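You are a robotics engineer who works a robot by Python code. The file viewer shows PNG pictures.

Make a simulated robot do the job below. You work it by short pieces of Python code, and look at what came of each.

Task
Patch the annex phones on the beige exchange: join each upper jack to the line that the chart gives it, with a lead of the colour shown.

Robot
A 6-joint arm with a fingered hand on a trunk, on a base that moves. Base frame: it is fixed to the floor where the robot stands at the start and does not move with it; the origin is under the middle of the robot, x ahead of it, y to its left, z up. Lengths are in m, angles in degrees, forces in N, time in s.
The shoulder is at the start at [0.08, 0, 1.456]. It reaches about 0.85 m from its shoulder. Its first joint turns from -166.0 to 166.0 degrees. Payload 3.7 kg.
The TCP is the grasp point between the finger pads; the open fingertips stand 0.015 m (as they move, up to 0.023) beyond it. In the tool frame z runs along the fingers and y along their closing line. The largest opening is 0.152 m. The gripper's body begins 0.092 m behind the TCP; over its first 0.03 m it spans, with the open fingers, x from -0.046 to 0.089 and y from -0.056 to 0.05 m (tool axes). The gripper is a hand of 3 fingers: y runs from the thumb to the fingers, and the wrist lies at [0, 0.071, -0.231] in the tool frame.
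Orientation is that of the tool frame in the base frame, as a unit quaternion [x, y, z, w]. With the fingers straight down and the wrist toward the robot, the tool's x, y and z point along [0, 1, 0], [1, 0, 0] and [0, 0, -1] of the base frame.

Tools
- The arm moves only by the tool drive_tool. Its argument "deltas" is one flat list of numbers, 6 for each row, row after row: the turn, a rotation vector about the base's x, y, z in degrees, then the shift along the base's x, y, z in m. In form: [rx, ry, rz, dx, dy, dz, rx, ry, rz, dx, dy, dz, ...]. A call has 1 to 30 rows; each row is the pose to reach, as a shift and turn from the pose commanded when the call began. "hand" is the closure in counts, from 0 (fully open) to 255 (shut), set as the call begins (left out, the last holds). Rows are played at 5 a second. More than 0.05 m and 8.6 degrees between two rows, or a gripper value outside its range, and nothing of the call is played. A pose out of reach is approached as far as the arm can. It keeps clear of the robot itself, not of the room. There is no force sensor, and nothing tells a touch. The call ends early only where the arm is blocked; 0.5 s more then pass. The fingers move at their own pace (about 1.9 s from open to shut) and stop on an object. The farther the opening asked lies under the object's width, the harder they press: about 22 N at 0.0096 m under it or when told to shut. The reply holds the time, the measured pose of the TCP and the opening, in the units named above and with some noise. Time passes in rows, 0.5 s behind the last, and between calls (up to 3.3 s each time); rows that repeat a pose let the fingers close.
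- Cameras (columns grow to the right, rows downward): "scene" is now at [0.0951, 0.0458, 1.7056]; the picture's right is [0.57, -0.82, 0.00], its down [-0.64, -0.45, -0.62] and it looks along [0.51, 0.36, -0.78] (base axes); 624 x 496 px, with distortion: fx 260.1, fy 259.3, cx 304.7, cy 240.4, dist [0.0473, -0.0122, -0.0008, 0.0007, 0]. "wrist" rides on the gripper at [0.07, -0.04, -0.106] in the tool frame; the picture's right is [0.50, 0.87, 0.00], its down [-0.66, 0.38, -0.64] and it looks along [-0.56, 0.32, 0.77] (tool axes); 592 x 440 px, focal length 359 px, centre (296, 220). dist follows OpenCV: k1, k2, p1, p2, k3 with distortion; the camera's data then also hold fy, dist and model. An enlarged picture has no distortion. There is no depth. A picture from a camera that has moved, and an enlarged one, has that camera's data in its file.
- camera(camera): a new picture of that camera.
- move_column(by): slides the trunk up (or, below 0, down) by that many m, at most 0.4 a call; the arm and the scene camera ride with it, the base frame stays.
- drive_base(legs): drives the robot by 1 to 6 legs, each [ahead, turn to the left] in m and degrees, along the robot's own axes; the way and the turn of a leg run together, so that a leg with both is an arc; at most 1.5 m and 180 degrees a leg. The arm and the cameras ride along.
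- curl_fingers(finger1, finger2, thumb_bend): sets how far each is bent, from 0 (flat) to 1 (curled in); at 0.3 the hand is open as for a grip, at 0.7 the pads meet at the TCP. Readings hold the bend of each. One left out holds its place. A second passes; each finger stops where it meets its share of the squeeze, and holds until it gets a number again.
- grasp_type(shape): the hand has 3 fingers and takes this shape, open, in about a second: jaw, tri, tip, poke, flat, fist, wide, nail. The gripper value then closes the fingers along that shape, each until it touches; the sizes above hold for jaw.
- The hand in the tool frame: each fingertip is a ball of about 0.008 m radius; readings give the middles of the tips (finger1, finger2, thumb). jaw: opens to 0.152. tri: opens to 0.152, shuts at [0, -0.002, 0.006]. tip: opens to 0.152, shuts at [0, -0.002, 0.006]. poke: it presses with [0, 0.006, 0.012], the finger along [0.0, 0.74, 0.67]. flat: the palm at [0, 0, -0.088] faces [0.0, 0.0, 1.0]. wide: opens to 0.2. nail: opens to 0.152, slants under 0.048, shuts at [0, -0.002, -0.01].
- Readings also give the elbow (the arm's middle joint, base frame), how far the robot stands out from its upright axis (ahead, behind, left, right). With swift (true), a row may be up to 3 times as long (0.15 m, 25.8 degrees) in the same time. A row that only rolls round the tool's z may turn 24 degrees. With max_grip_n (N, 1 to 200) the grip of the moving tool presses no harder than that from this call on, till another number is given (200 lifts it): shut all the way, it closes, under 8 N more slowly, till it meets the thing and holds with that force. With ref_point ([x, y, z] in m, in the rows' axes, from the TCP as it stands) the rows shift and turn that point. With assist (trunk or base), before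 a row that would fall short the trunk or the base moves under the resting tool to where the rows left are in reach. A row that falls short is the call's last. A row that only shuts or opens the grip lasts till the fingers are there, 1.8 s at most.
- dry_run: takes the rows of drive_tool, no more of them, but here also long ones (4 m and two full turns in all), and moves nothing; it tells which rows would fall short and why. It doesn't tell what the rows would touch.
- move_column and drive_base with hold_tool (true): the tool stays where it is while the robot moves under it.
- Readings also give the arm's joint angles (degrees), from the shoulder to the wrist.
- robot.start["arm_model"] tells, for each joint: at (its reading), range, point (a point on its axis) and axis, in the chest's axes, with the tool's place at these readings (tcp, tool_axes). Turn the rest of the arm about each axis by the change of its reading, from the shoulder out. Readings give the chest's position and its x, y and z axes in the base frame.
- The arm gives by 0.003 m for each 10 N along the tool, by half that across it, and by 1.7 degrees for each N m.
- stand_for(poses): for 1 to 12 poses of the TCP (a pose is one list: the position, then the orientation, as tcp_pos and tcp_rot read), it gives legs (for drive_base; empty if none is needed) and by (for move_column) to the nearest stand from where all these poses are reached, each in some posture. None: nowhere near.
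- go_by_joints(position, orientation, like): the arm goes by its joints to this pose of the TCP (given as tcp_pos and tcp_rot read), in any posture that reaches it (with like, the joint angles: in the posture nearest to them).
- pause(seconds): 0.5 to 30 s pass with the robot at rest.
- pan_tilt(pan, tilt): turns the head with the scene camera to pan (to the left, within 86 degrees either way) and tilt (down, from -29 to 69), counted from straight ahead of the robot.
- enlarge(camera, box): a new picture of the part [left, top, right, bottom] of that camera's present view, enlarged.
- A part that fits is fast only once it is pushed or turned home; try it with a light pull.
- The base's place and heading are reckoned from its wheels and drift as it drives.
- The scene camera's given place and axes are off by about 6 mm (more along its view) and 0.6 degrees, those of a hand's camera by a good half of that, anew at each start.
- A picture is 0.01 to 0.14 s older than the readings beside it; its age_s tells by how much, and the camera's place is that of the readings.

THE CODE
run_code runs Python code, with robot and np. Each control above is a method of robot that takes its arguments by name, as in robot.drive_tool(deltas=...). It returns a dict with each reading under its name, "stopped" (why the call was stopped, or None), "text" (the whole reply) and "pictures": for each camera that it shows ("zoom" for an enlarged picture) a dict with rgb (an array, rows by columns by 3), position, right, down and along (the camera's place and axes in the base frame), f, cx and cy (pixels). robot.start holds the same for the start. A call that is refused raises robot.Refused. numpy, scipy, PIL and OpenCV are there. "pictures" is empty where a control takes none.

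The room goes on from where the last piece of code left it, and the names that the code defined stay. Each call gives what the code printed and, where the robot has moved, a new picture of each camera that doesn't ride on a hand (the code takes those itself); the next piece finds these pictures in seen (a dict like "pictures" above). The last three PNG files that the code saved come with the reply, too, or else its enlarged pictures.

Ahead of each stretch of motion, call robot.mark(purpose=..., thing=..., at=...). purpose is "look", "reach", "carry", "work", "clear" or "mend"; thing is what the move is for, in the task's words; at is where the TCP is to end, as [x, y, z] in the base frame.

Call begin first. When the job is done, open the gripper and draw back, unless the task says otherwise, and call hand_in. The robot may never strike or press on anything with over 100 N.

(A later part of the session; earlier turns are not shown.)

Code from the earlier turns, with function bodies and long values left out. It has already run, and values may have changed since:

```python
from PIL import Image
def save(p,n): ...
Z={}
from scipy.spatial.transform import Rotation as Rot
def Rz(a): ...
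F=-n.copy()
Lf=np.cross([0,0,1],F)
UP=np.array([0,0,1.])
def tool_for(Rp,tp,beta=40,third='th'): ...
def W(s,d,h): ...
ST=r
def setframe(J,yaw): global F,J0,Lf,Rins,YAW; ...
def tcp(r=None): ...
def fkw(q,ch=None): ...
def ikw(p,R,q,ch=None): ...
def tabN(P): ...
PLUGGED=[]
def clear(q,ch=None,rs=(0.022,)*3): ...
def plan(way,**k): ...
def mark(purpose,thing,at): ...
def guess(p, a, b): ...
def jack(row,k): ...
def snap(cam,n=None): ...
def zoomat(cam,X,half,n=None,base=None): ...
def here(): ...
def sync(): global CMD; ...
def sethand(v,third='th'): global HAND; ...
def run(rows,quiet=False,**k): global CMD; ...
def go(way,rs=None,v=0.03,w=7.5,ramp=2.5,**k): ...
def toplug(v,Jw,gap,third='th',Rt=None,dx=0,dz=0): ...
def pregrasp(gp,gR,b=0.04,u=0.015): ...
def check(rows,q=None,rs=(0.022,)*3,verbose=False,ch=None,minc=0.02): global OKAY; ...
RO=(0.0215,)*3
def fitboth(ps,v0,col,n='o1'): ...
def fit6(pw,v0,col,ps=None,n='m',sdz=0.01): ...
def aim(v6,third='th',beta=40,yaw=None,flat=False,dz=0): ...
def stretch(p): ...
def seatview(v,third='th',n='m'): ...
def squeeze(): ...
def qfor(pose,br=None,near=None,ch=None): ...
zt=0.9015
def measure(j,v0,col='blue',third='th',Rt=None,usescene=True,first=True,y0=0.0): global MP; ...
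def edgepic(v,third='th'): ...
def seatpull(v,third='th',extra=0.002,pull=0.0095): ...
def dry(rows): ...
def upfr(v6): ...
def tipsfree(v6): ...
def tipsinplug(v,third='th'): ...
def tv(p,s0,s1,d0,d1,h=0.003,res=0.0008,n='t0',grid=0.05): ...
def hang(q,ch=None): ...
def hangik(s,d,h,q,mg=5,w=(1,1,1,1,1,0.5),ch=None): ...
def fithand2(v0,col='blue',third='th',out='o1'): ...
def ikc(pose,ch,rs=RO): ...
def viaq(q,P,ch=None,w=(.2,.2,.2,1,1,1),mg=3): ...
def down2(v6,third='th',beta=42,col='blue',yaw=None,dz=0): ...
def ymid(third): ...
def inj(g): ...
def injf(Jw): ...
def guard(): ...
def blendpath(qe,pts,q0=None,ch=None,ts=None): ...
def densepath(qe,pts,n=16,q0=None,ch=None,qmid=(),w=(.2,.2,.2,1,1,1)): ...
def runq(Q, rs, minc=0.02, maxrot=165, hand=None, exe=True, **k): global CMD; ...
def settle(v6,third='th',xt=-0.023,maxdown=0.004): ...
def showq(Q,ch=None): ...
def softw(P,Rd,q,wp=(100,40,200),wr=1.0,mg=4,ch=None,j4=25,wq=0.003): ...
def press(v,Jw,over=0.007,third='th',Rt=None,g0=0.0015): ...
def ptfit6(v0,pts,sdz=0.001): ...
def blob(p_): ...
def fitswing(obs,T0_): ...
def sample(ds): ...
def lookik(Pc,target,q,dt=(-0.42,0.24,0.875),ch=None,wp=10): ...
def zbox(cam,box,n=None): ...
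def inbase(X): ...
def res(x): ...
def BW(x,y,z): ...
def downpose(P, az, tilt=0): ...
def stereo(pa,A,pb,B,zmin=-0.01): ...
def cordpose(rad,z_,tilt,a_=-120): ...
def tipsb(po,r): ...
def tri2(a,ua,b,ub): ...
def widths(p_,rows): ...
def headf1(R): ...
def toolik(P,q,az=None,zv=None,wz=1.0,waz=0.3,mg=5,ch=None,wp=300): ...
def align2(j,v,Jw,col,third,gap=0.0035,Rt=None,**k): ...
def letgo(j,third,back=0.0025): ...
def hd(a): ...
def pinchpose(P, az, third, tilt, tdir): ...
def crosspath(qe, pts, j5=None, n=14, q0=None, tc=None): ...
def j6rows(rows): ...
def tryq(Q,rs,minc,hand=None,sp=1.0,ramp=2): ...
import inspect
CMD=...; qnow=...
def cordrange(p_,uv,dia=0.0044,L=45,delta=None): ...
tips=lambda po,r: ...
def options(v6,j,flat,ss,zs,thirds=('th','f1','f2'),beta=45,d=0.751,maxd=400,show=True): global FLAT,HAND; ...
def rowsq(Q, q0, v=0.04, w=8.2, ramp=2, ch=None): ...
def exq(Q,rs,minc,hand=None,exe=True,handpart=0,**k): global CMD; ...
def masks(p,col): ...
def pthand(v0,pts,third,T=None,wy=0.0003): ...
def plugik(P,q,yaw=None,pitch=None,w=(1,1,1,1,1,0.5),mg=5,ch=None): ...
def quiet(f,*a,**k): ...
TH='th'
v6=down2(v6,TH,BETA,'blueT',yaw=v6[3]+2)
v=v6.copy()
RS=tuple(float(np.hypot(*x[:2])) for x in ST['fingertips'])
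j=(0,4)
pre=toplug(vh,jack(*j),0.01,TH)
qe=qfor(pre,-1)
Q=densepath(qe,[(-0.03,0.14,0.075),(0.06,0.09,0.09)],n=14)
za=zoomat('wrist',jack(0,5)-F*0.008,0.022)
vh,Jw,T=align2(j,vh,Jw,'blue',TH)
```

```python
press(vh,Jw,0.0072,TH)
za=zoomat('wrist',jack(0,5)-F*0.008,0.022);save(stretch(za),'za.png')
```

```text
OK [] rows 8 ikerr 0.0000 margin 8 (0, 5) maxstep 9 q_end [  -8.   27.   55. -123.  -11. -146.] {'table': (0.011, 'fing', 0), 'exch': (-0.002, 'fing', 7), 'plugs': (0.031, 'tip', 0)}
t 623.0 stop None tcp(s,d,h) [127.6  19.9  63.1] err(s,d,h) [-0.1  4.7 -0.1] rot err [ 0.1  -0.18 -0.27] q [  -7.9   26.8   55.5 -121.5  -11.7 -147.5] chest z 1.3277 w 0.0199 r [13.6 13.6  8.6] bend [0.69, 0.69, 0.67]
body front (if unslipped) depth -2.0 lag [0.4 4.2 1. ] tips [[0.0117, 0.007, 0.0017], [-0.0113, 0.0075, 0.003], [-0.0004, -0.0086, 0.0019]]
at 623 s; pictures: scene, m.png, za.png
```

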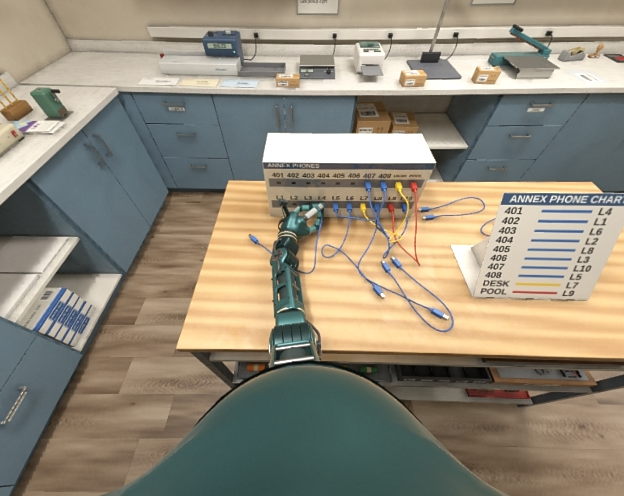

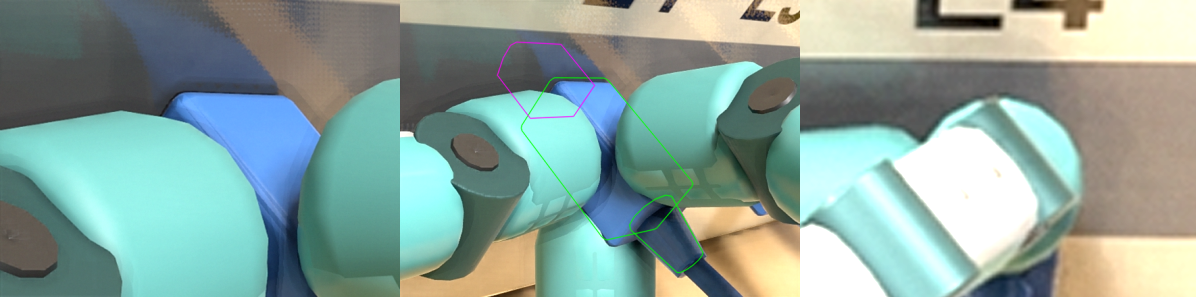

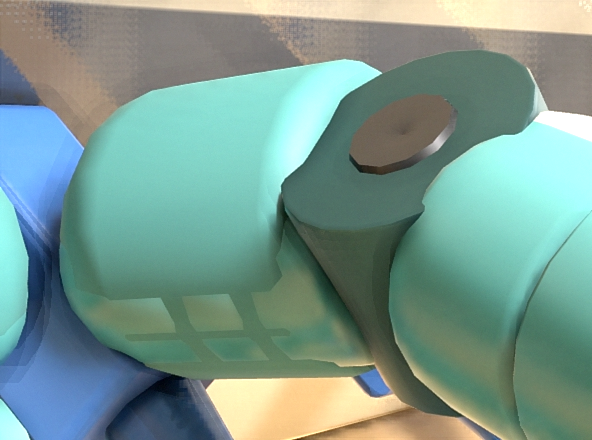

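```python
seatpull(vh,TH,extra=0,pull=0.0088)
zb=zoomat('scene',jack(0,5)-F*0.012,0.035,'zb');z=zoomat('scene',W(0.30,0.1,0.06),0.11,'z1')
```

```text
lags [0.4 4.2 1. ] [0.4 4.2 1. ] [ 0.  -4.   0.5] [[0.0125, 0.0077, 0.0025], [-0.0113, 0.0075, 0.003], [-0.0004, -0.0086, 0.0019]]
at 624 s; pictures: scene, m.png, zb.png, z1.png
```

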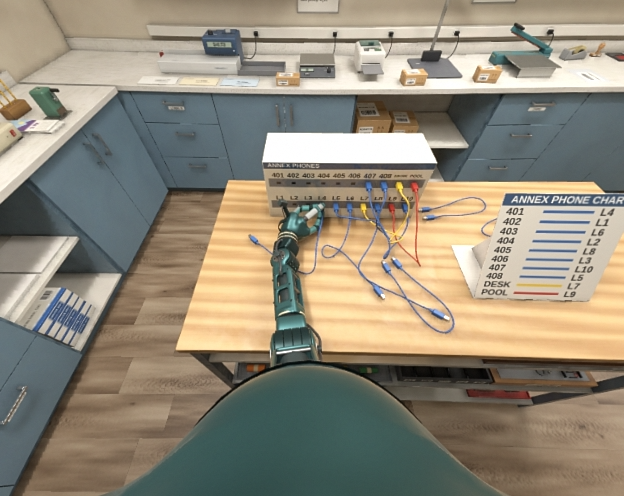

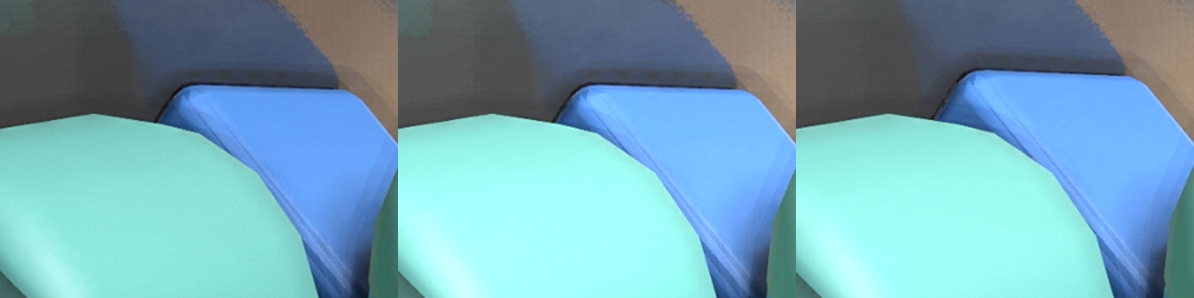

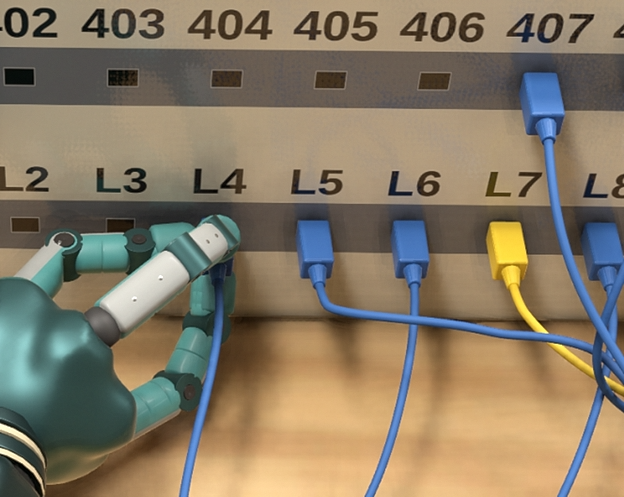

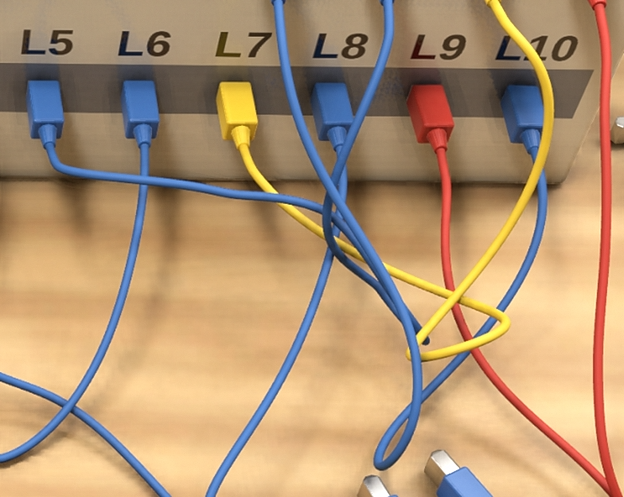

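```python
letgo(j,TH)
go([(CMD[0]-CMD[1][:,2]*0.028+UP*0.002,CMD[1])],rs=(0.02,0.02,0.0125),v=0.015,ramp=1.5);sync()
w=snap('wrist','w0');za=zoomat('wrist',jack(0,5)-F*0.008,0.024);save(stretch(za),'za.png');zb=zoomat('wrist',jack(0,4)-F*0.008,0.024);save(stretch(zb),'zb.png')
```

```text
t 626.1 stop None tcp(s,d,h) [126.2  22.7  64.1] err(s,d,h) [-1.5  1.3  0.9] rot err [ 0.08 -0.    0.16] q [  -8.    25.6   57.9 -116.8  -10.8 -152.3] chest z 1.3278 w 0.0162 r [20.7 20.2 15.1] bend [0.65, 0.65, 0.66]
OK [] rows 4 ikerr 0.0000 margin 1 (3, 5) maxstep 8 q_end [ -11.   22.   65.  -98.  -13. -171.] {'table': (0.009, 'fing', 0), 'exch': (0.002, 'fing', 0), 'plugs': (0.0, 'tip', 0)}
t 627.3 stop None tcp(s,d,h) [107.7  41.4  66.6] err(s,d,h) [-1.4 -1.   0.8] rot err [-0.    0.02  0.09] q [ -10.9   21.7   65.2  -96.6  -12.7 -172.7] chest z 1.3278 w 0.0146 r [19.3 19.5 14.1] bend [0.64, 0.64, 0.67]
sync [-2.5 -0.5  0.4] [0.05 0.08 0.13]
at 627 s; pictures: scene, w0.png, za.png, zb.png
```

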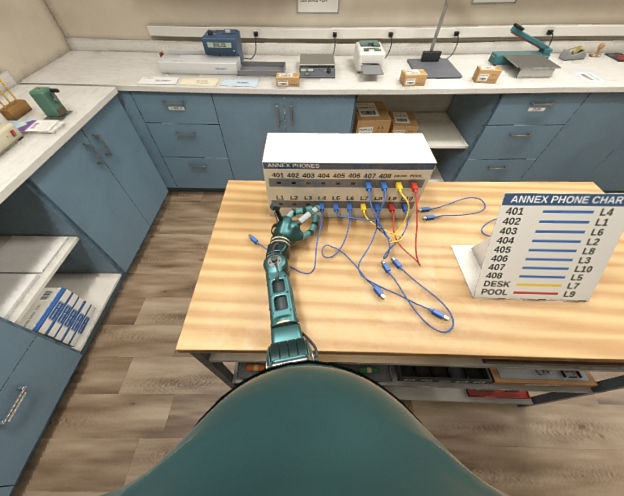

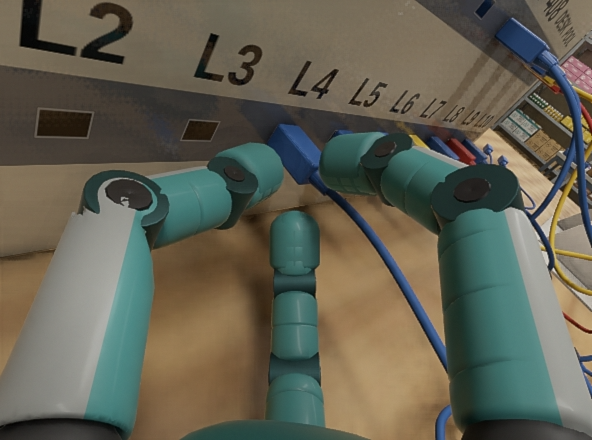

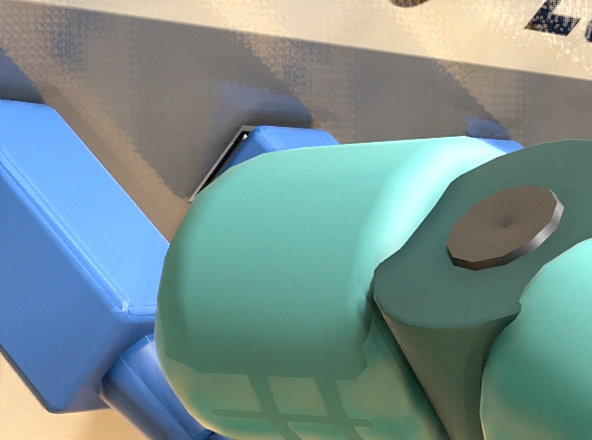

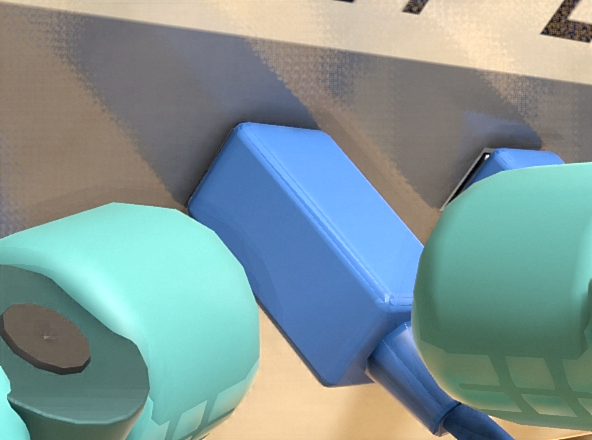

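```python
FLAT=True;TH='th';j=(0,5)
g5=tool_for(Rz(YAW),jack(*j)-F*0.002-Lf*0.0005-UP*0.001,42,'th');pre=(g5[0]-g5[1][:,2]*0.025+UP*0.004,g5[1])
print(ikc(g5,None),ikc(pre,None),tabN(g5[0]));print(clear(qfor(g5,1),None,(0.0195,0.0195,0.0135)))
qe=qfor(pre,1);Q=crosspath(qe,[(0.10,0.06,0.10),(0.145,0.065,0.125)],j5=-120)
qr=exq(Q,(0.0195,0.0195,0.014),0.005,exe=False,v=0.03)
for q in qr[::2]: print(q.round(0),tabN(fkw(q)[0]).round(3))
```

```text
[[13, 26, 81, 35, -23, 147], [13, 26, 81, -145, 22, -33]] [[13, 24, 89, 29, -28, 153], [13, 24, 89, -151, 28, -27]] [0.184  0.0223 0.0744]
{'table': (0.054, 'tip'), 'exch': (-0.0, 'fing'), 'chart': (0.3, 'cam'), 'plugs': (-0.002, 'fing')}
OK [] rows 15 ikerr 0.0000 margin 5 (0, 5) maxstep 15 q_end [  13.   24.   89. -151.   28.  -27.] {'table': (0.013, 'fing', 0), 'exch': (0.018, 'fing', 14), 'plugs': (0.005, 'tip', 0)}
parts [15]
[ -11.   21.   66. -101.  -12. -167.] [0.106 0.043 0.068]
[ -10.   18.   72. -119.   -8. -140.] [0.103 0.05  0.077]
[  -8.   14.   82. -120.   -3. -125.] [0.1   0.059 0.094]
[  -3.   13.   90. -120.    5. -109.] [0.108 0.061 0.11 ]
[   4.   13.   96. -122.   13.  -90.] [0.139 0.065 0.125]
[  10.   16.   97. -132.   20.  -64.] [0.161 0.061 0.12 ]
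[  13.   21.   93. -145.   26.  -38.] [0.177 0.048 0.105]
[  13.   24.   89. -151.   28.  -27.] [0.184 0.041 0.095]
at 627 s; pictures: none, as the robot has not moved
```

```python
mark('mend','plug in line L5, to press it home again',g5[0])
exq(Q,(0.0195,0.0195,0.014),0.005,v=0.03)
w=snap('wrist','w0');za=zoomat('wrist',jack(0,5)-F*0.012,0.03);save(stretch(za),'za.png')
v5=np.r_[jack(0,5)-F*(0.0137+0.001),YAW,0,-90];v5=fit6(za,v5,'blue',sdz=0.0007);tipsfree(v5)
```

```text
OK [] rows 15 ikerr 0.0000 margin 5 (0, 5) maxstep 15 q_end [  13.   24.   89. -151.   28.  -27.] {'table': (0.013, 'fing', 0), 'exch': (0.018, 'fing', 14), 'plugs': (0.005, 'tip', 0)}
parts [15]
t 630.7 stop None tcp(s,d,h) [185.   38.9  94.7] err(s,d,h) [ 1.  -2.  -0.4] rot err [ 0.25  0.05 -0.14] q [  13.5   23.8   88.8 -150.5   27.8  -26.8] chest z 1.3278 w 0.0141 r [19.3 19.5 14.1] bend [0.64, 0.64, 0.67]
sync [ 2.2 -1.6 -1.8] [ 0.3   0.09 -0.15]
centre [183.7  13.6  62. ] yaw 0.4 pitch -3.9 roll -86.3 rms 0.198
lowest body, nose mm 54.5 58.7
tips [[-40.6, -17.2, 23.1], [-40.3, 16.1, 21.4], [-22.5, -0.3, 38.3]] h [np.float64(82.0), np.float64(82.6), np.float64(99.5)]
at 631 s; pictures: scene, w0.png, za.png, m.png
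```

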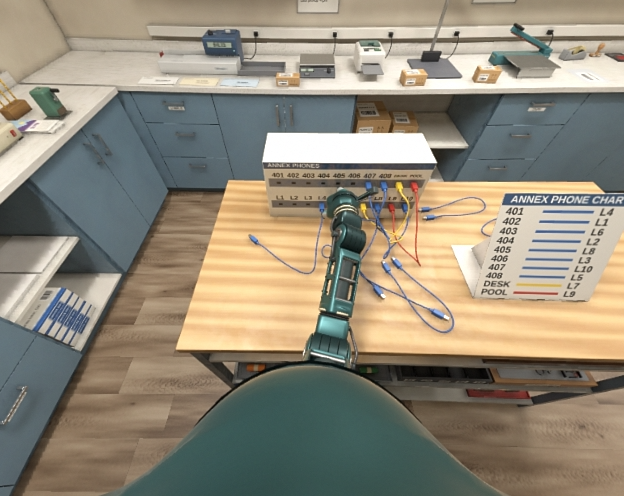

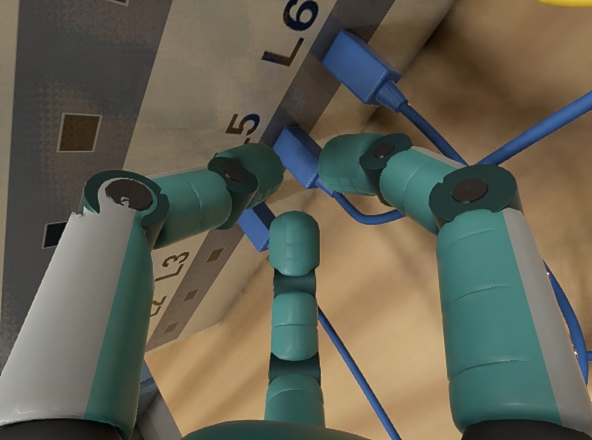

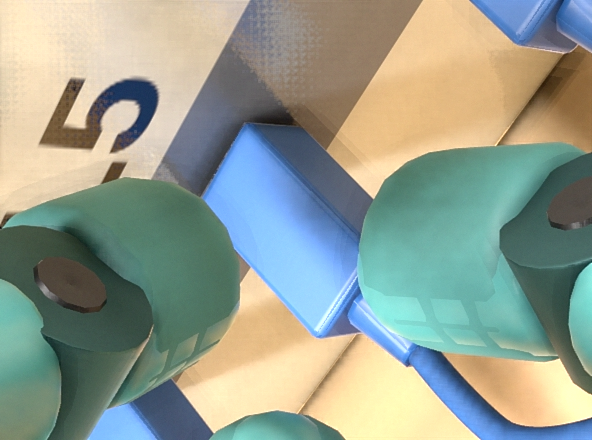

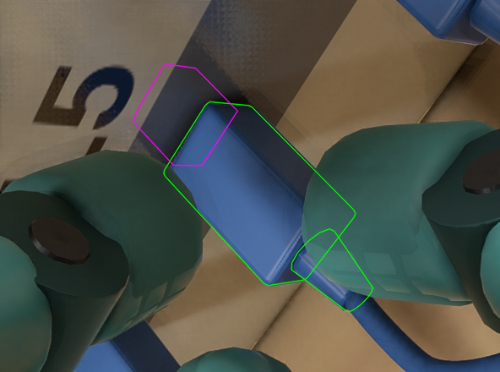

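```python
g5=tool_for(Rz(YAW),jack(*j)-F*0.0018-UP*0.0015,42,'th')
rows=plan([g5],v=0.01,ramp=1.5);check(rows,rs=(0.0195,0.0195,0.014),minc=-0.004);assert OKAY and dry(rows);run(rows)
za=zoomat('wrist',jack(0,5)-F*0.012,0.03);v5=fit6(za,v5,'blue',sdz=0.0007);tipsfree(v5)
```

```text
OK [] rows 5 ikerr 0.0000 margin 14 (0, 3) maxstep 2 q_end [  13.   26.   81. -145.   22.  -33.] {'table': (0.054, 'tip', 4), 'exch': (-0.001, 'fing', 4), 'plugs': (-0.002, 'fing', 4)}
t 632.0 stop None tcp(s,d,h) [182.8  22.3  75.7] err(s,d,h) [-0.7  0.3  1.8] rot err [-0.4  -0.07 -0.08] q [  12.3   25.8   81.2 -146.8   22.4  -31.9] chest z 1.3278 w 0.0146 r [19.3 19.5 14.1] bend [0.64, 0.64, 0.67]
centre [182.9  13.9  61. ] yaw -0.2 pitch -3.5 roll -88.1 rms 0.203
lowest body, nose mm 53.8 57.8
tips [[-24.8, -16.0, 4.3], [-24.8, 17.4, 3.4], [-7.0, 0.8, 20.0]] h [np.float64(64.1), np.float64(64.3), np.float64(81.4)]
at 632 s; pictures: scene, m.png
```

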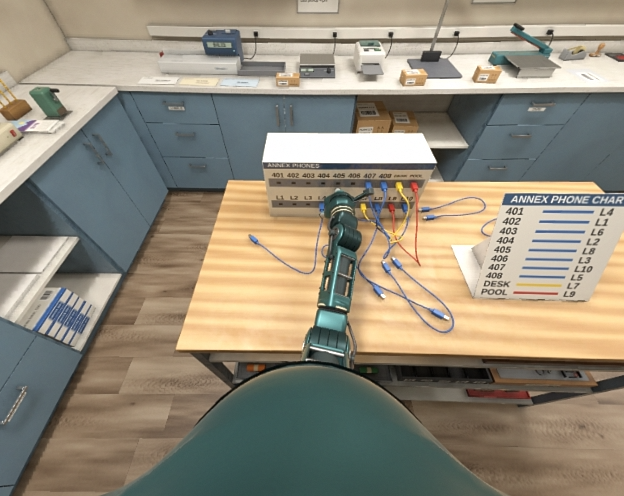

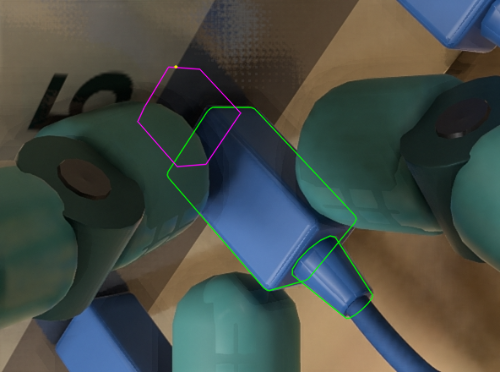

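```python
run([(CMD[0]-UP*0.0035+F*0.0008+Lf*(-0.0005),CMD[1])],quiet=True);tipsfree(v5)
squeeze();sync()
USEEXC=False
vh=fithand2(np.array([0,0,0.002,0,0,0]),'blue',TH);sethand(vh,TH)
T=here();print('body front',tabN(T[0]+T[1]@HAND[0]).round(4),Rot.from_matrix(Rz(YAW).T@T[1]@HAND[1]).as_euler('ZYX',degrees=True).round(1))
a,la=edgepic(vh,TH);Image.fromarray(a).save('za.png');print(la)
```

```text
tips [[-24.5, -16.3, 0.7], [-24.4, 17.1, -0.3], [-6.6, 0.6, 16.3]] h [np.float64(60.4), np.float64(60.6), np.float64(77.7)]
t 634.1 stop None tcp(s,d,h) [184.3  21.   74.5] err(s,d,h) [ 0.3 -0.2  4.1] rot err [-0.22 -0.5  -0.2 ] q [  12.5   25.8   80.6 -145.2   21.6  -33.6] chest z 1.3278 w 0.0093 r [14.3 14.9  6.2] bend [0.67, 0.67, 0.7]
[[0.0126, 0.0067, 0.0059], [-0.0134, 0.0065, 0.0052], [-0.0002, -0.0062, 0.0037]]
sync [-1.1  0.5  2.7] [-0.28 -0.39 -0.12]
in hand [ 0.4 -0.1  2.9] [ 1.1  2.4 -0.8] rms 0.19
tips in plug frame [[-21.4, -12.5, 1.2], [-20.7, 13.5, 2.2], [-14.5, -0.1, 12.8]]
body front [0.1822 0.0011 0.0617] [  2.3   2.8 -91. ]
[0. 0. 0.]
at 634 s; pictures: scene, o1.png, za.png
```

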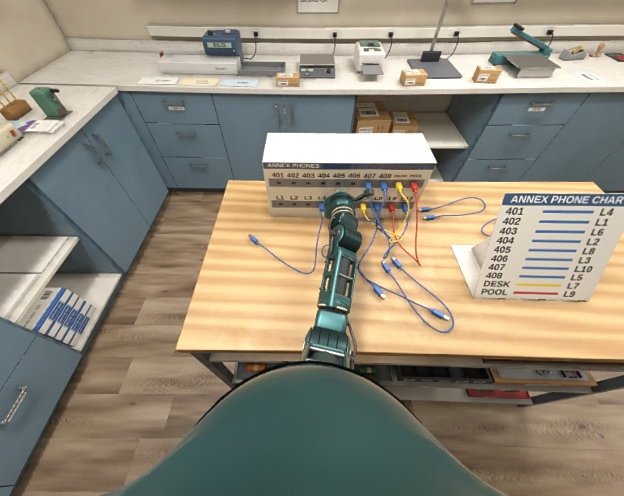

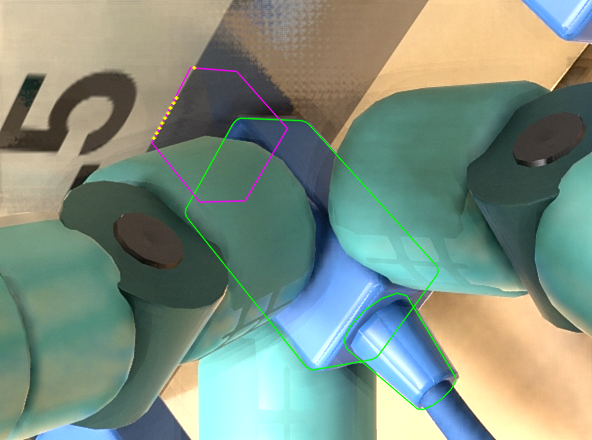

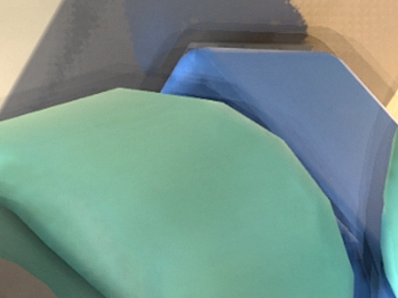

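```python
mark('work','plug into jack L5',CMD[0]+F*0.002)
P0=tcp()[0].copy()
rows=[(CMD[0]+(F*0.0078+Lf*0.0007)*t,CMD[1]) for t in (0.2,0.5,0.8,1,1)];run(rows,quiet=True)
print('moved',((tcp()[0]-P0)@np.c_[-Lf,F,UP]*1000).round(1));seatview(vh,TH)
```

```text
moved [-1.2  3.   0.9]
body front (if unslipped) depth -3.1 lag [1.6 3.6 2.7] tips [[0.0129, 0.0065, 0.0061], [-0.013, 0.0066, 0.0055], [0.0003, -0.003, 0.003]]
at 635 s; pictures: scene, m.png
```

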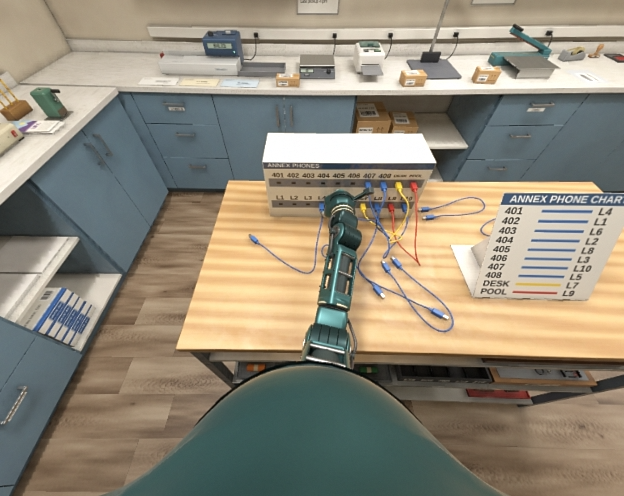

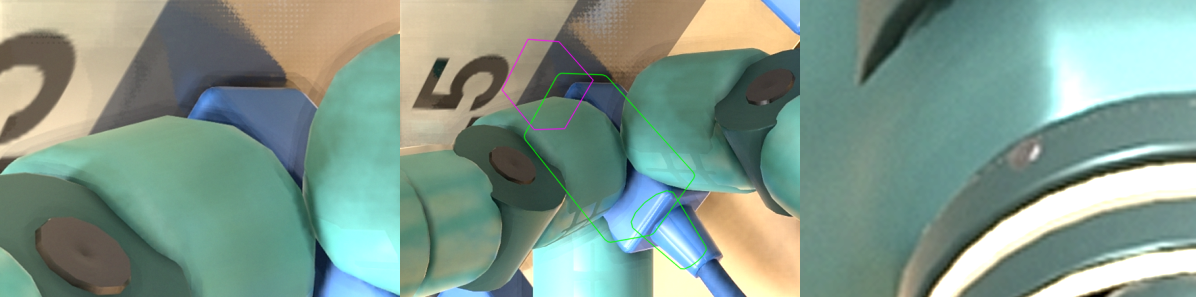

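```python
w=snap('wrist','w0')
def plugstate(j_,cam='wrist',col='blue',n='m',ps=None,half=0.03):
    za=zoomat(cam,jack(*j_)-F*0.016,half);v0=np.r_[jack(*j_)-F*0.01365,YAW,0,-90];print(j_,end=' ')
    return fit6(za,v0,col,ps=ps,n=n,sdz=0.001)
v=plugstate((0,6),n='o1')
```

```text
(0, 6) centre [230.1  13.1  66.9] yaw -1.9 pitch -9.3 roll -81.7 rms 0.357
lowest body, nose mm 57.9 64.5
at 635 s; pictures: w0.png, o1.png
```

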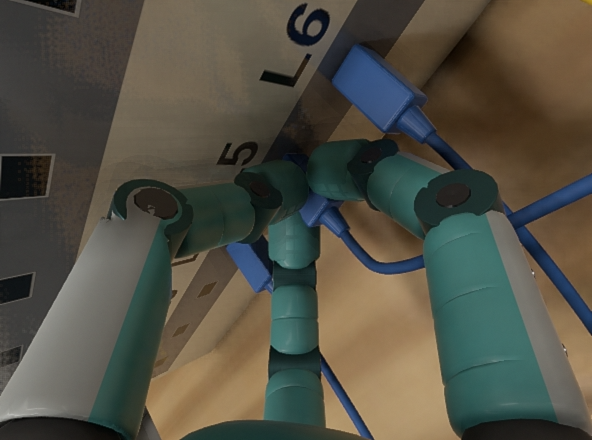

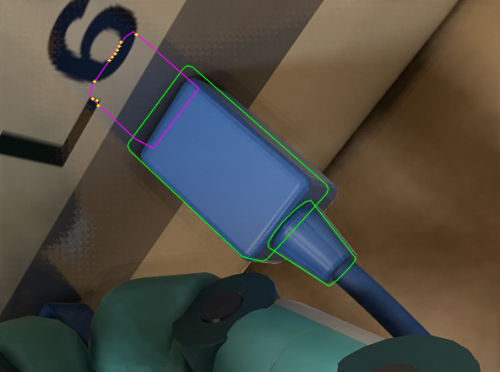

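```python
def lagnow(): return ((here()[0]-CMD[0])@np.c_[-Lf,-F,UP]*1000).round(1)
print(lagnow())
run([(CMD[0]+UP*0.0015+F*0.001,CMD[1]),(CMD[0]+UP*0.003+F*0.002,CMD[1]),(CMD[0]+UP*0.003+F*0.002,CMD[1])],quiet=True);print(lagnow(),tabN(here()[0]).round(4))
za=zoomat('wrist',jack(0,5)-F*0.002,0.014);save(stretch(za),'za.png')
run(plan([(CMD[0]-F*0.0085,CMD[1])],v=0.004,ramp=1),quiet=True);print(lagnow(),tabN(here()[0]).round(4),ST['fingertips'])
zb=zoomat('wrist',jack(0,5)-F*0.002,0.014);save(stretch(zb),'zb.png')
```

```text
[1.6 3.6 2.7]
[0.4 4.  1.5] [0.1825 0.016  0.0775]
[ 1.1 -3.  -0.4] [0.1833 0.0175 0.0756] [[0.0129, 0.0065, 0.0061], [-0.013, 0.0066, 0.0055], [-0.0003, -0.0009, 0.0023]]
at 637 s; pictures: scene, za.png, zb.png
```

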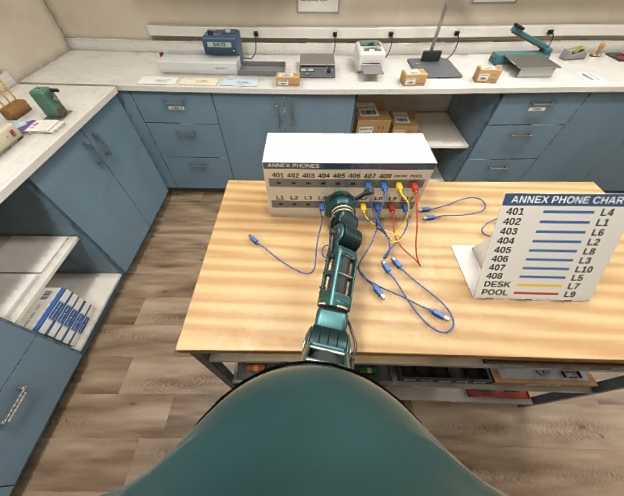

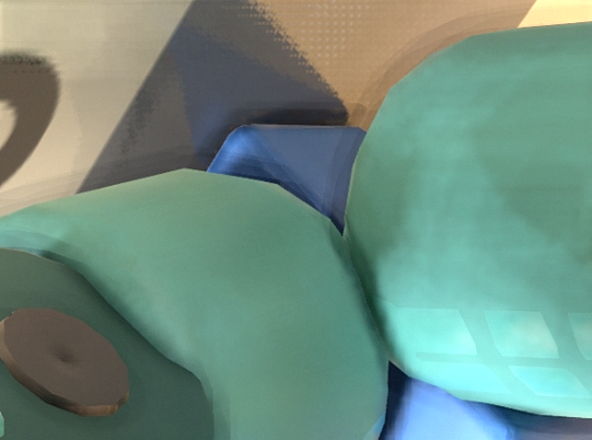

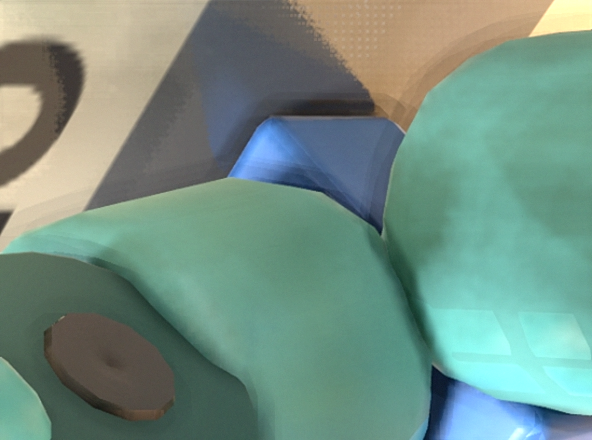

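```python
letgo(j,TH);PLUGGED.pop()
pf_=zoomat('scene',W(0.345,0.205,0.006),0.05,'z1')
```

```text
t 638.7 stop None tcp(s,d,h) [184.   18.5  75.7] err(s,d,h) [ 1.8  0.5 -0.3] rot err [-0.07  0.14 -0.03] q [  12.4   26.4   80.2 -146.    22.   -32.8] chest z 1.3284 w 0.0109 r [18.3 19.3 11.1] bend [0.65, 0.64, 0.69]
at 639 s; pictures: scene, z1.png
```

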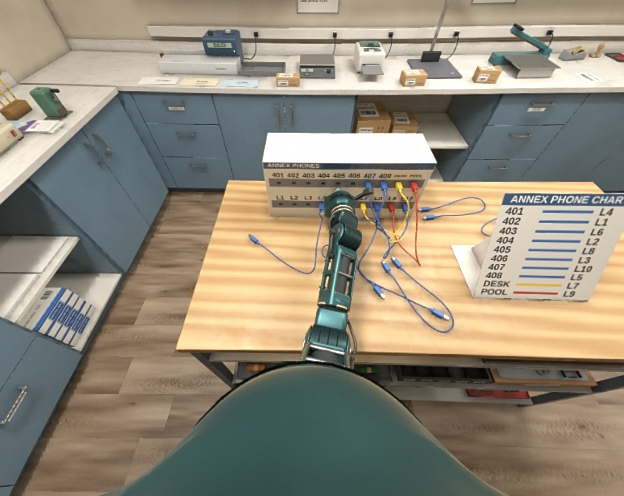

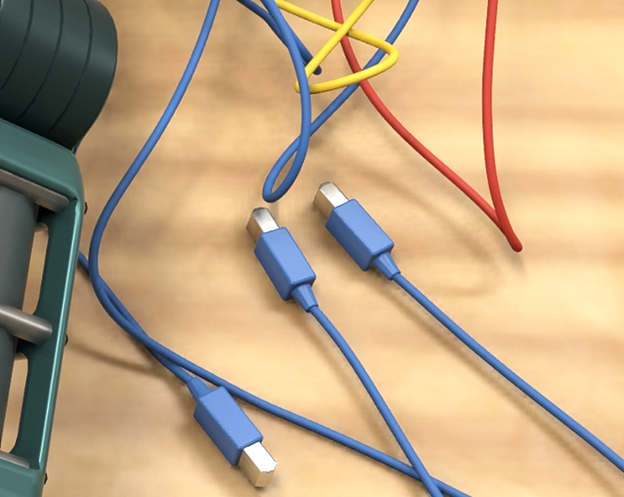

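```python
vea,vfa=fitboth([pf_],guess(pf_,(310,309),(258,212)),'blue','o1')
veb,vfb=fitboth([pf_],guess(pf_,(393,276),(322,188)),'blue','o2')
vFa=np.array([vea[0],vea[1],zt+0.0075,vea[2],0,0]);vFb=np.array([veb[0],veb[1],zt+0.0075,veb[2],0,0])
FLAT=False;BETA=45
for nm,v in (('Fa',vFa),('Fb',vFb)): print(nm);o=options(v,(0,3),False,(0.087,),(1.328,),thirds=('th',),beta=45,maxd=500)
# b1's hanging loop: the two scene pictures from different trunk heights
print(tabN(tri2(pf_,(270,198),Z['z2'],(275,190))[0]))
```

```text
edge [329.  214.3] yaw 19.5 rms 0.311
flat [329.4 212.2] yaw 17.9 rms 0.438
edge [364.4 199.3] yaw 28.8 rms 0.309
flat [364.4 198. ] yaw 29.8 rms 0.387
Fa
th 0.087 1.328 [ 52  18  84  81 -73 104] [-15  22  62  70  17  21] dsum -94 183
Fb
th 0.087 1.328 [ 54  32  61  85 -83  93] [-15  22  62  70  17  21] dsum -87 186
[0.3199 0.198  0.0331]
at 639 s; pictures: o1.png, o2.png
```

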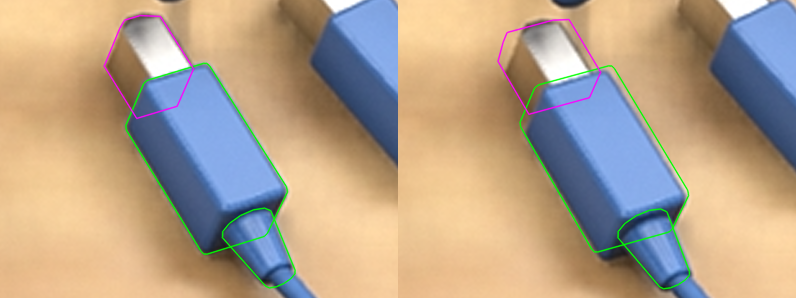

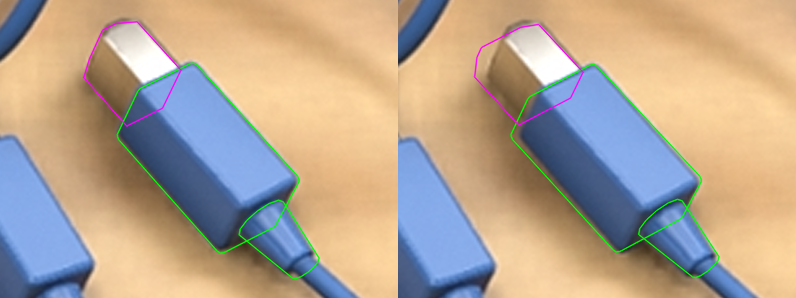

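```python
TH='th';yawg=vFa[3]-3
gp,gR=aim(vFa,TH,BETA,yawg);pre=pregrasp(gp,gR,0.018,0.04);qe=qfor(pre,-1);print(qe,tabN(pre[0]))
q1=ikw(CMD[0]-CMD[1][:,2]*0.03,CMD[1],qnow())[0]
Q=[q1]+crosspath(qe,[(0.19,0.10,0.17),(0.24,0.2,0.23),(0.31,0.25,0.17)],q0=q1,n=24)
qr=exq(Q,RO,0.005,exe=False)
for q in qr[::3]:
    p_,R_,ps=fkw(q);print(q.round(0),tabN(p_).round(3),'wrist',tabN(ps[4]).round(2),'cam',tabN(p_+R_@np.array([0.08,-0.045,-0.11])).round(2))
```

```text
[ 52.6595  17.202   96.9171  76.3631 -73.182  117.0713] [0.3347 0.2322 0.0733]
OK [] rows 52 ikerr 0.0000 margin 13 (1, 3) maxstep 12 q_end [ 53.  17.  97.  76. -73. 117.] {'table': (0.052, 'cam', 17), 'exch': (-0.004, 'tip', 0), 'plugs': (0.0, 'tip', 0)}
parts [21, 15, 17]
[  12.   26.   83. -147.   23.  -31.] [0.181 0.024 0.083] wrist [0.18 0.24 0.18] cam [0.26 0.08 0.19]
[  17.   21.   89. -128.   23.  -35.] [0.181 0.048 0.109] wrist [0.21 0.28 0.18] cam [0.28 0.11 0.19]
[  20.   18.   88. -100.   17.  -40.] [0.181 0.06  0.129] wrist [0.22 0.3  0.15] cam [0.3  0.13 0.16]
[ 21.  15.  89. -90.  11. -30.] [0.185 0.074 0.144] wrist [0.23 0.31 0.14] cam [0.31 0.15 0.12]
[ 21.  12.  91. -90.   6.  -8.] [0.188 0.09  0.161] wrist [0.22 0.33 0.13] cam [0.29 0.16 0.09]
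[ 19.   9.  92. -90.  -3.  14.] [0.192 0.108 0.177] wrist [0.2  0.34 0.11] cam [0.26 0.17 0.06]
[ 17.   6.  94. -90.  -6.  35.] [0.201 0.132 0.195] wrist [0.19 0.35 0.1 ] cam [0.22 0.18 0.06]
[ 14.   3.  97. -90. -12.  57.] [0.213 0.159 0.213] wrist [0.16 0.36 0.1 ] cam [0.18 0.18 0.07]
[ 10.   1.  99. -88. -18.  77.] [0.228 0.184 0.226] wrist [0.14 0.37 0.1 ] cam [0.15 0.19 0.1 ]
[  6.   1. 101. -82. -24.  93.] [0.242 0.202 0.23 ] wrist [0.12 0.37 0.11] cam [0.13 0.19 0.14]
[  3.   1. 105. -73. -30. 105.] [0.259 0.217 0.223] wrist [0.1  0.37 0.13] cam [0.12 0.2  0.18]
[  1.   1. 111. -61. -35. 115.] [0.278 0.232 0.21 ] wrist [0.09 0.38 0.15] cam [0.14 0.21 0.22]
[  3.   1. 118. -46. -41. 121.] [0.295 0.243 0.192] wrist [0.1  0.39 0.19] cam [0.17 0.23 0.26]
[  8.   2. 126. -27. -48. 126.] [0.309 0.25  0.172] wrist [0.13 0.4  0.22] cam [0.22 0.25 0.28]
[ 20.   4. 130.  -1. -55. 127.] [0.319 0.25  0.147] wrist [0.18 0.42 0.24] cam [0.27 0.27 0.28]
[ 35.   7. 127.  31. -63. 125.] [0.328 0.246 0.117] wrist [0.25 0.44 0.25] cam [0.34 0.27 0.26]
[ 48.  13. 112.  61. -70. 120.] [0.333 0.238 0.089] wrist [0.34 0.44 0.22] cam [0.39 0.26 0.22]
[ 53.  17.  97.  76. -73. 117.] [0.335 0.232 0.073] wrist [0.39 0.44 0.19] cam [0.42 0.25 0.18]
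at 639 s; pictures: none, as the robot has not moved
```

```python
Q=[q1]+crosspath(qe,[(0.19,0.11,0.215),(0.24,0.21,0.28),(0.31,0.25,0.20)],q0=q1,n=24)
mark('reach','plug of a blue lead, for line L3',gp)
exq(Q,(0.0185,0.0195,0.012),0.005,hand=211,handpart=1,w=8.4)
w=snap('wrist','w0');p=zoomat('scene',W(0.2,0.03,0.07),0.07,'z1')
v6=fit6(zoomat('wrist',vFa[:3],0.035),vFa,'blueT',sdz=0.001)
```

```text
OK [] rows 53 ikerr 0.0000 margin 13 (1, 3) maxstep 11 q_end [ 53.  17.  97.  76. -73. 117.] {'table': (0.053, 'tip', 52), 'exch': (0.002, 'fing', 0), 'plugs': (-0.002, 'tip', 0)}
parts [21, 15, 17]
SHORT None ol's z of: [0.0, 0.0]
trunk travel left (down, up): [-0.69, 0.15]
robot x, y, heading: [0.1664, 0.4714, 9.1]
stands out: [0.656, 0.268, 0.304, 0.304]
chest position: [0.1689, 0.4697, 1.3284]
chest axes: [[0.9876, 0.157, 0.0], [-0.157, 0.9876, -0.0001], [0.0, 0.0001, 1.0]]
head pan, tilt: [0.1, 51.9]
t 642.4 stop None tcp(s,d,h) [195.  118.8 223.1] err(s,d,h) [ 2.2 -0.6  1.7] rot err [ 0.08 -0.08 -0.06] q [ 20.8   9.2  97.4 -74.6   1.1   0.1] chest z 1.3284 w 0.0137 r [18.3 19.9 13.8] bend [0.64, 0.64, 0.67]
Traceback (most recent call last):
  File "code365", line 4, in <module>
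    exq(Q,(0.0185,0.0195,0.012),0.005,hand=211,handpart=1,w=8.4)
    ~~~^^^^^^^^^^^^^^^^^^^^^^^^^^^^^^^^^^^^^^^^^^^^^^^^^^^^^^^^^
  File "code318", line 37, in exq
    assert dry(r_);run(r_,quiet=i<len(parts)-1,**({} if hand is None or i!=min(handpart,len(parts)-1) else {'hand':hand}))
                   ~~~^^^^^^^^^^^^^^^^^^^^^^^^^^^^^^^^^^^^^^^^^^^^^^^^^^^^^^^^^^^^^^^^^^^^^^^^^^^^^^^^^^^^^^^^^^^^^^^^^^^^
  File "code40", line 25, in run
    print('SHORT',r['stopped'],r['text'][-300:]);CMD=here();brief();raise RuntimeError('short')
                                                                    ^^^^^^^^^^^^^^^^^^^^^^^^^^^
RuntimeError: short
at 642 s; pictures: scene
```

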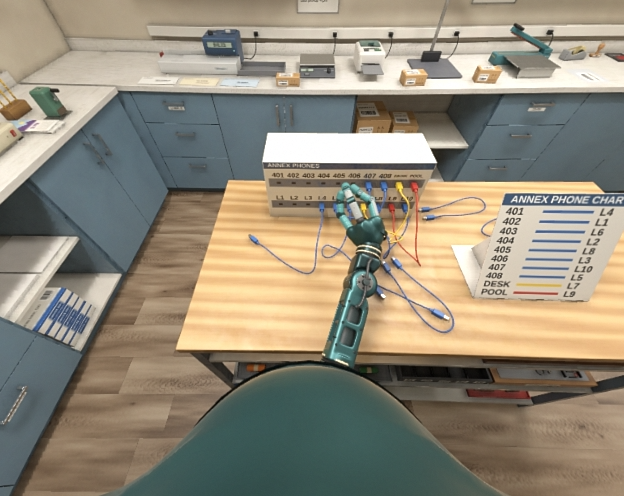

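```python
print(ST['text'][:300])
src=inspect.getsource(rowsq).replace('<2.6','<4.0').replace('2.7*','4.1*').replace('<8.5','<8.55');exec(src)
qn=qnow();qa=viaq(qn+np.array([0,0,0,0,-7.5,3]),here()[0]+UP*0.004,w=(.02,.02,.02,9,9,9));print(qn,qa)
Q=[qa]+densepath(qe,[(0.225,0.19,0.275),(0.30,0.25,0.21)],q0=qa,n=18,qmid=[[8,0,105,-62,-30,85]])
r0=[tuple(fkw(qa)[:2])];print(np.degrees(Rot.from_matrix(r0[0][1]@CMD[1].T).magnitude()))
ra,qra=rowsq(Q[1:],qa,w=8.4,ramp=1.2);print(len(ra));check(r0+ra,rs=RO,minc=0.02)
for q in qra[::3]:
    p_,R_,ps=fkw(q);print(q.round(0),tabN(p_).round(3),'wrist',tabN(ps[4]).round(2),'cam',tabN(p_+R_@np.array([0.08,-0.045,-0.11])).round(2),round(np.degrees(Rot.from_matrix(R_@CMD[1].T).magnitude())))
```

```text
time_s: 642.4
tcp_pos: [0.8101, 0.4624, 1.1246]
tcp_rot: [-0.149, 0.535, 0.228, 0.799]
gripper_width: 0.0137
shape: fingers
bend: [0.64, 0.64, 0.67]
fingertips: [[0.0161, 0.0087, 0.0062], [-0.0174, 0.0097, 0.0061], [-0.0003, -0.0138, 0.0061]]
joint angles: [20.8, 9.2, 0.0, 97.4, -74.6, 1.1, 0.1]
elb
[ 20.8   9.2  97.4 -74.6   1.1   0.1] [ 17.4386   8.0988  98.7626 -74.6     -6.4      3.1   ]
5.954569552061879
32
OK [] rows 33 ikerr 0.0000 margin 16 (24, 2) maxstep 10 q_end [ 53.  17.  97.  76. -73. 117.] {'table': (0.052, 'tip', 32)}
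[ 17.   8.  99. -75.  -7.   6.] [0.193 0.123 0.23 ] wrist [0.19 0.34 0.14] cam [0.24 0.17 0.1 ] 9
[ 15.   6. 102. -74. -11.  30.] [0.201 0.148 0.257] wrist [0.17 0.35 0.14] cam [0.2  0.17 0.12] 33
[ 11.   4. 105. -71. -16.  51.] [0.213 0.173 0.272] wrist [0.15 0.36 0.14] cam [0.16 0.18 0.14] 57
[  7.   2. 108. -67. -22.  70.] [0.232 0.198 0.274] wrist [0.12 0.37 0.14] cam [0.13 0.19 0.17] 82
[  5.  -1. 113. -61. -31.  87.] [0.268 0.232 0.248] wrist [0.11 0.39 0.15] cam [0.14 0.21 0.2 ] 106
[  5.  -1. 119. -46. -39.  96.] [0.294 0.248 0.22 ] wrist [0.11 0.4  0.17] cam [0.15 0.23 0.23] 131
[  8.  -1. 126. -27. -45. 103.] [0.306 0.251 0.198] wrist [0.12 0.41 0.21] cam [0.18 0.24 0.27] 156
[ 16.   1. 131.  -4. -52. 108.] [0.316 0.25  0.17 ] wrist [0.16 0.42 0.23] cam [0.23 0.26 0.28] 180
[ 30.   4. 130.  23. -59. 113.] [0.325 0.247 0.139] wrist [0.22 0.44 0.24] cam [0.29 0.27 0.28] 156
[ 43.   9. 120.  51. -67. 116.] [0.332 0.241 0.105] wrist [0.3  0.44 0.23] cam [0.36 0.27 0.24] 133
[ 52.  16. 100.  74. -73. 117.] [0.335 0.233 0.077] wrist [0.39 0.44 0.19] cam [0.42 0.26 0.19] 110
at 642 s; pictures: none, as the robot has not moved
```

```python
r1=r0+rowsq(qra[:16],qa,w=8.4,ramp=1.5)[0];assert dry(r1);run(r1,quiet=True)
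r2=rowsq(qra[16:],qra[15],w=8.4,ramp=2)[0];assert dry(r2);run(r2,hand=211);sync()
w=snap('wrist','w0');p=zoomat('scene',W(0.2,0.03,0.07),0.05,'z1')
v6=fit6(zoomat('wrist',vFa[:3],0.035),vFa,'blueT',sdz=0.001)
```

```text
t 650.6 stop None tcp(s,d,h) [337.  232.7  74.8] err(s,d,h) [1.3 1.3 1.9] rot err [-0.14 -0.1   0.18] q [ 53.   17.6  97.   76.5 -73.7 117.3] chest z 1.3284 w 0.0257 r [21.2 21.6 22.7] bend [0.63, 0.63, 0.63]
sync [0.8 0.9 2.2] [-0.03 -0.09  0.25]
centre [329.9 214.3   7.4] yaw 19.1 pitch -0.3 roll 0.7 rms 0.179
lowest body, nose mm -0.2 1.7
at 651 s; pictures: scene, w0.png, z1.png, m.png
```

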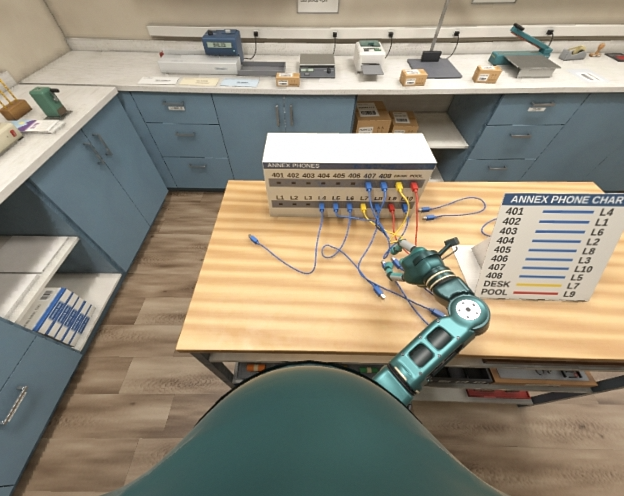

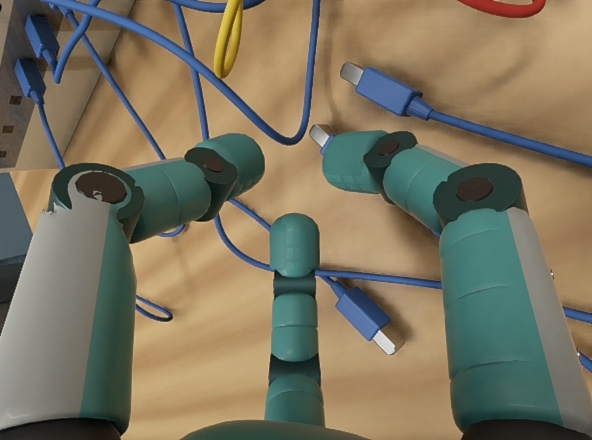

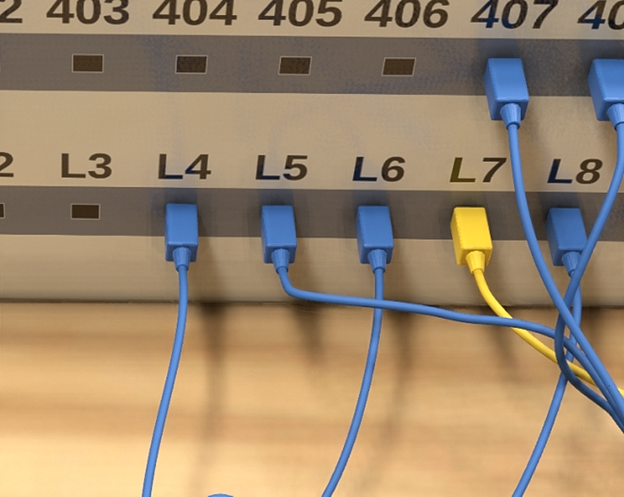

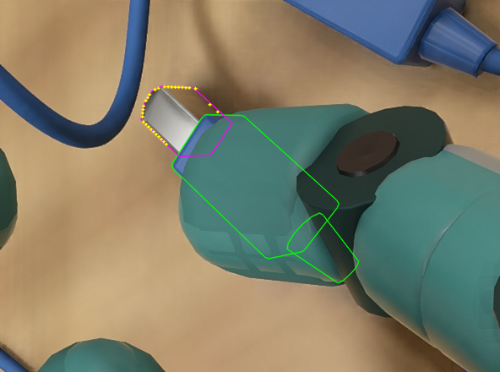

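```python
yawg=v6[3]-2;gp,gR=aim(v6,TH,BETA,yawg);back=-Rz(yawg)[:,0]
rows=plan([(gp+back*0.017+UP*0.016,gR),(gp+back*0.011+UP*0.004,gR),(gp,gR)],v=0.012,ramp=1.5);check(rows,rs=RO,minc=-0.003);assert OKAY and dry(rows)
run(rows);w=snap('wrist','w0');v6=fit6(zoomat('wrist',v6[:3],0.032),v6,'blueT',sdz=0.001);tipsfree(v6)
```

```text
OK [] rows 7 ikerr 0.0000 margin 41 (0, 4) maxstep 3 q_end [ 51.  17.  86.  80. -70. 106.] {'table': (0.0, 'tip', 5)}
t 652.2 stop None tcp(s,d,h) [333.4 221.8  19.8] err(s,d,h) [ 1.5  1.8 -0.8] rot err [-0.22  0.08  0.04] q [ 51.4  16.6  86.3  79.7 -70.4 105.5] chest z 1.3284 w 0.0257 r [21.2 21.6 22.7] bend [0.63, 0.63, 0.63]
centre [330.6 214.7   7.9] yaw 19.6 pitch 1.5 roll -0.2 rms 0.227
lowest body, nose mm 0.1 1.5
tips [[-25.3, -17.5, -0.1], [-24.0, 19.1, -0.0], [-1.5, -0.9, 24.7]] h [np.float64(8.2), np.float64(8.1), np.float64(32.2)]
at 652 s; pictures: scene, w0.png, m.png
```

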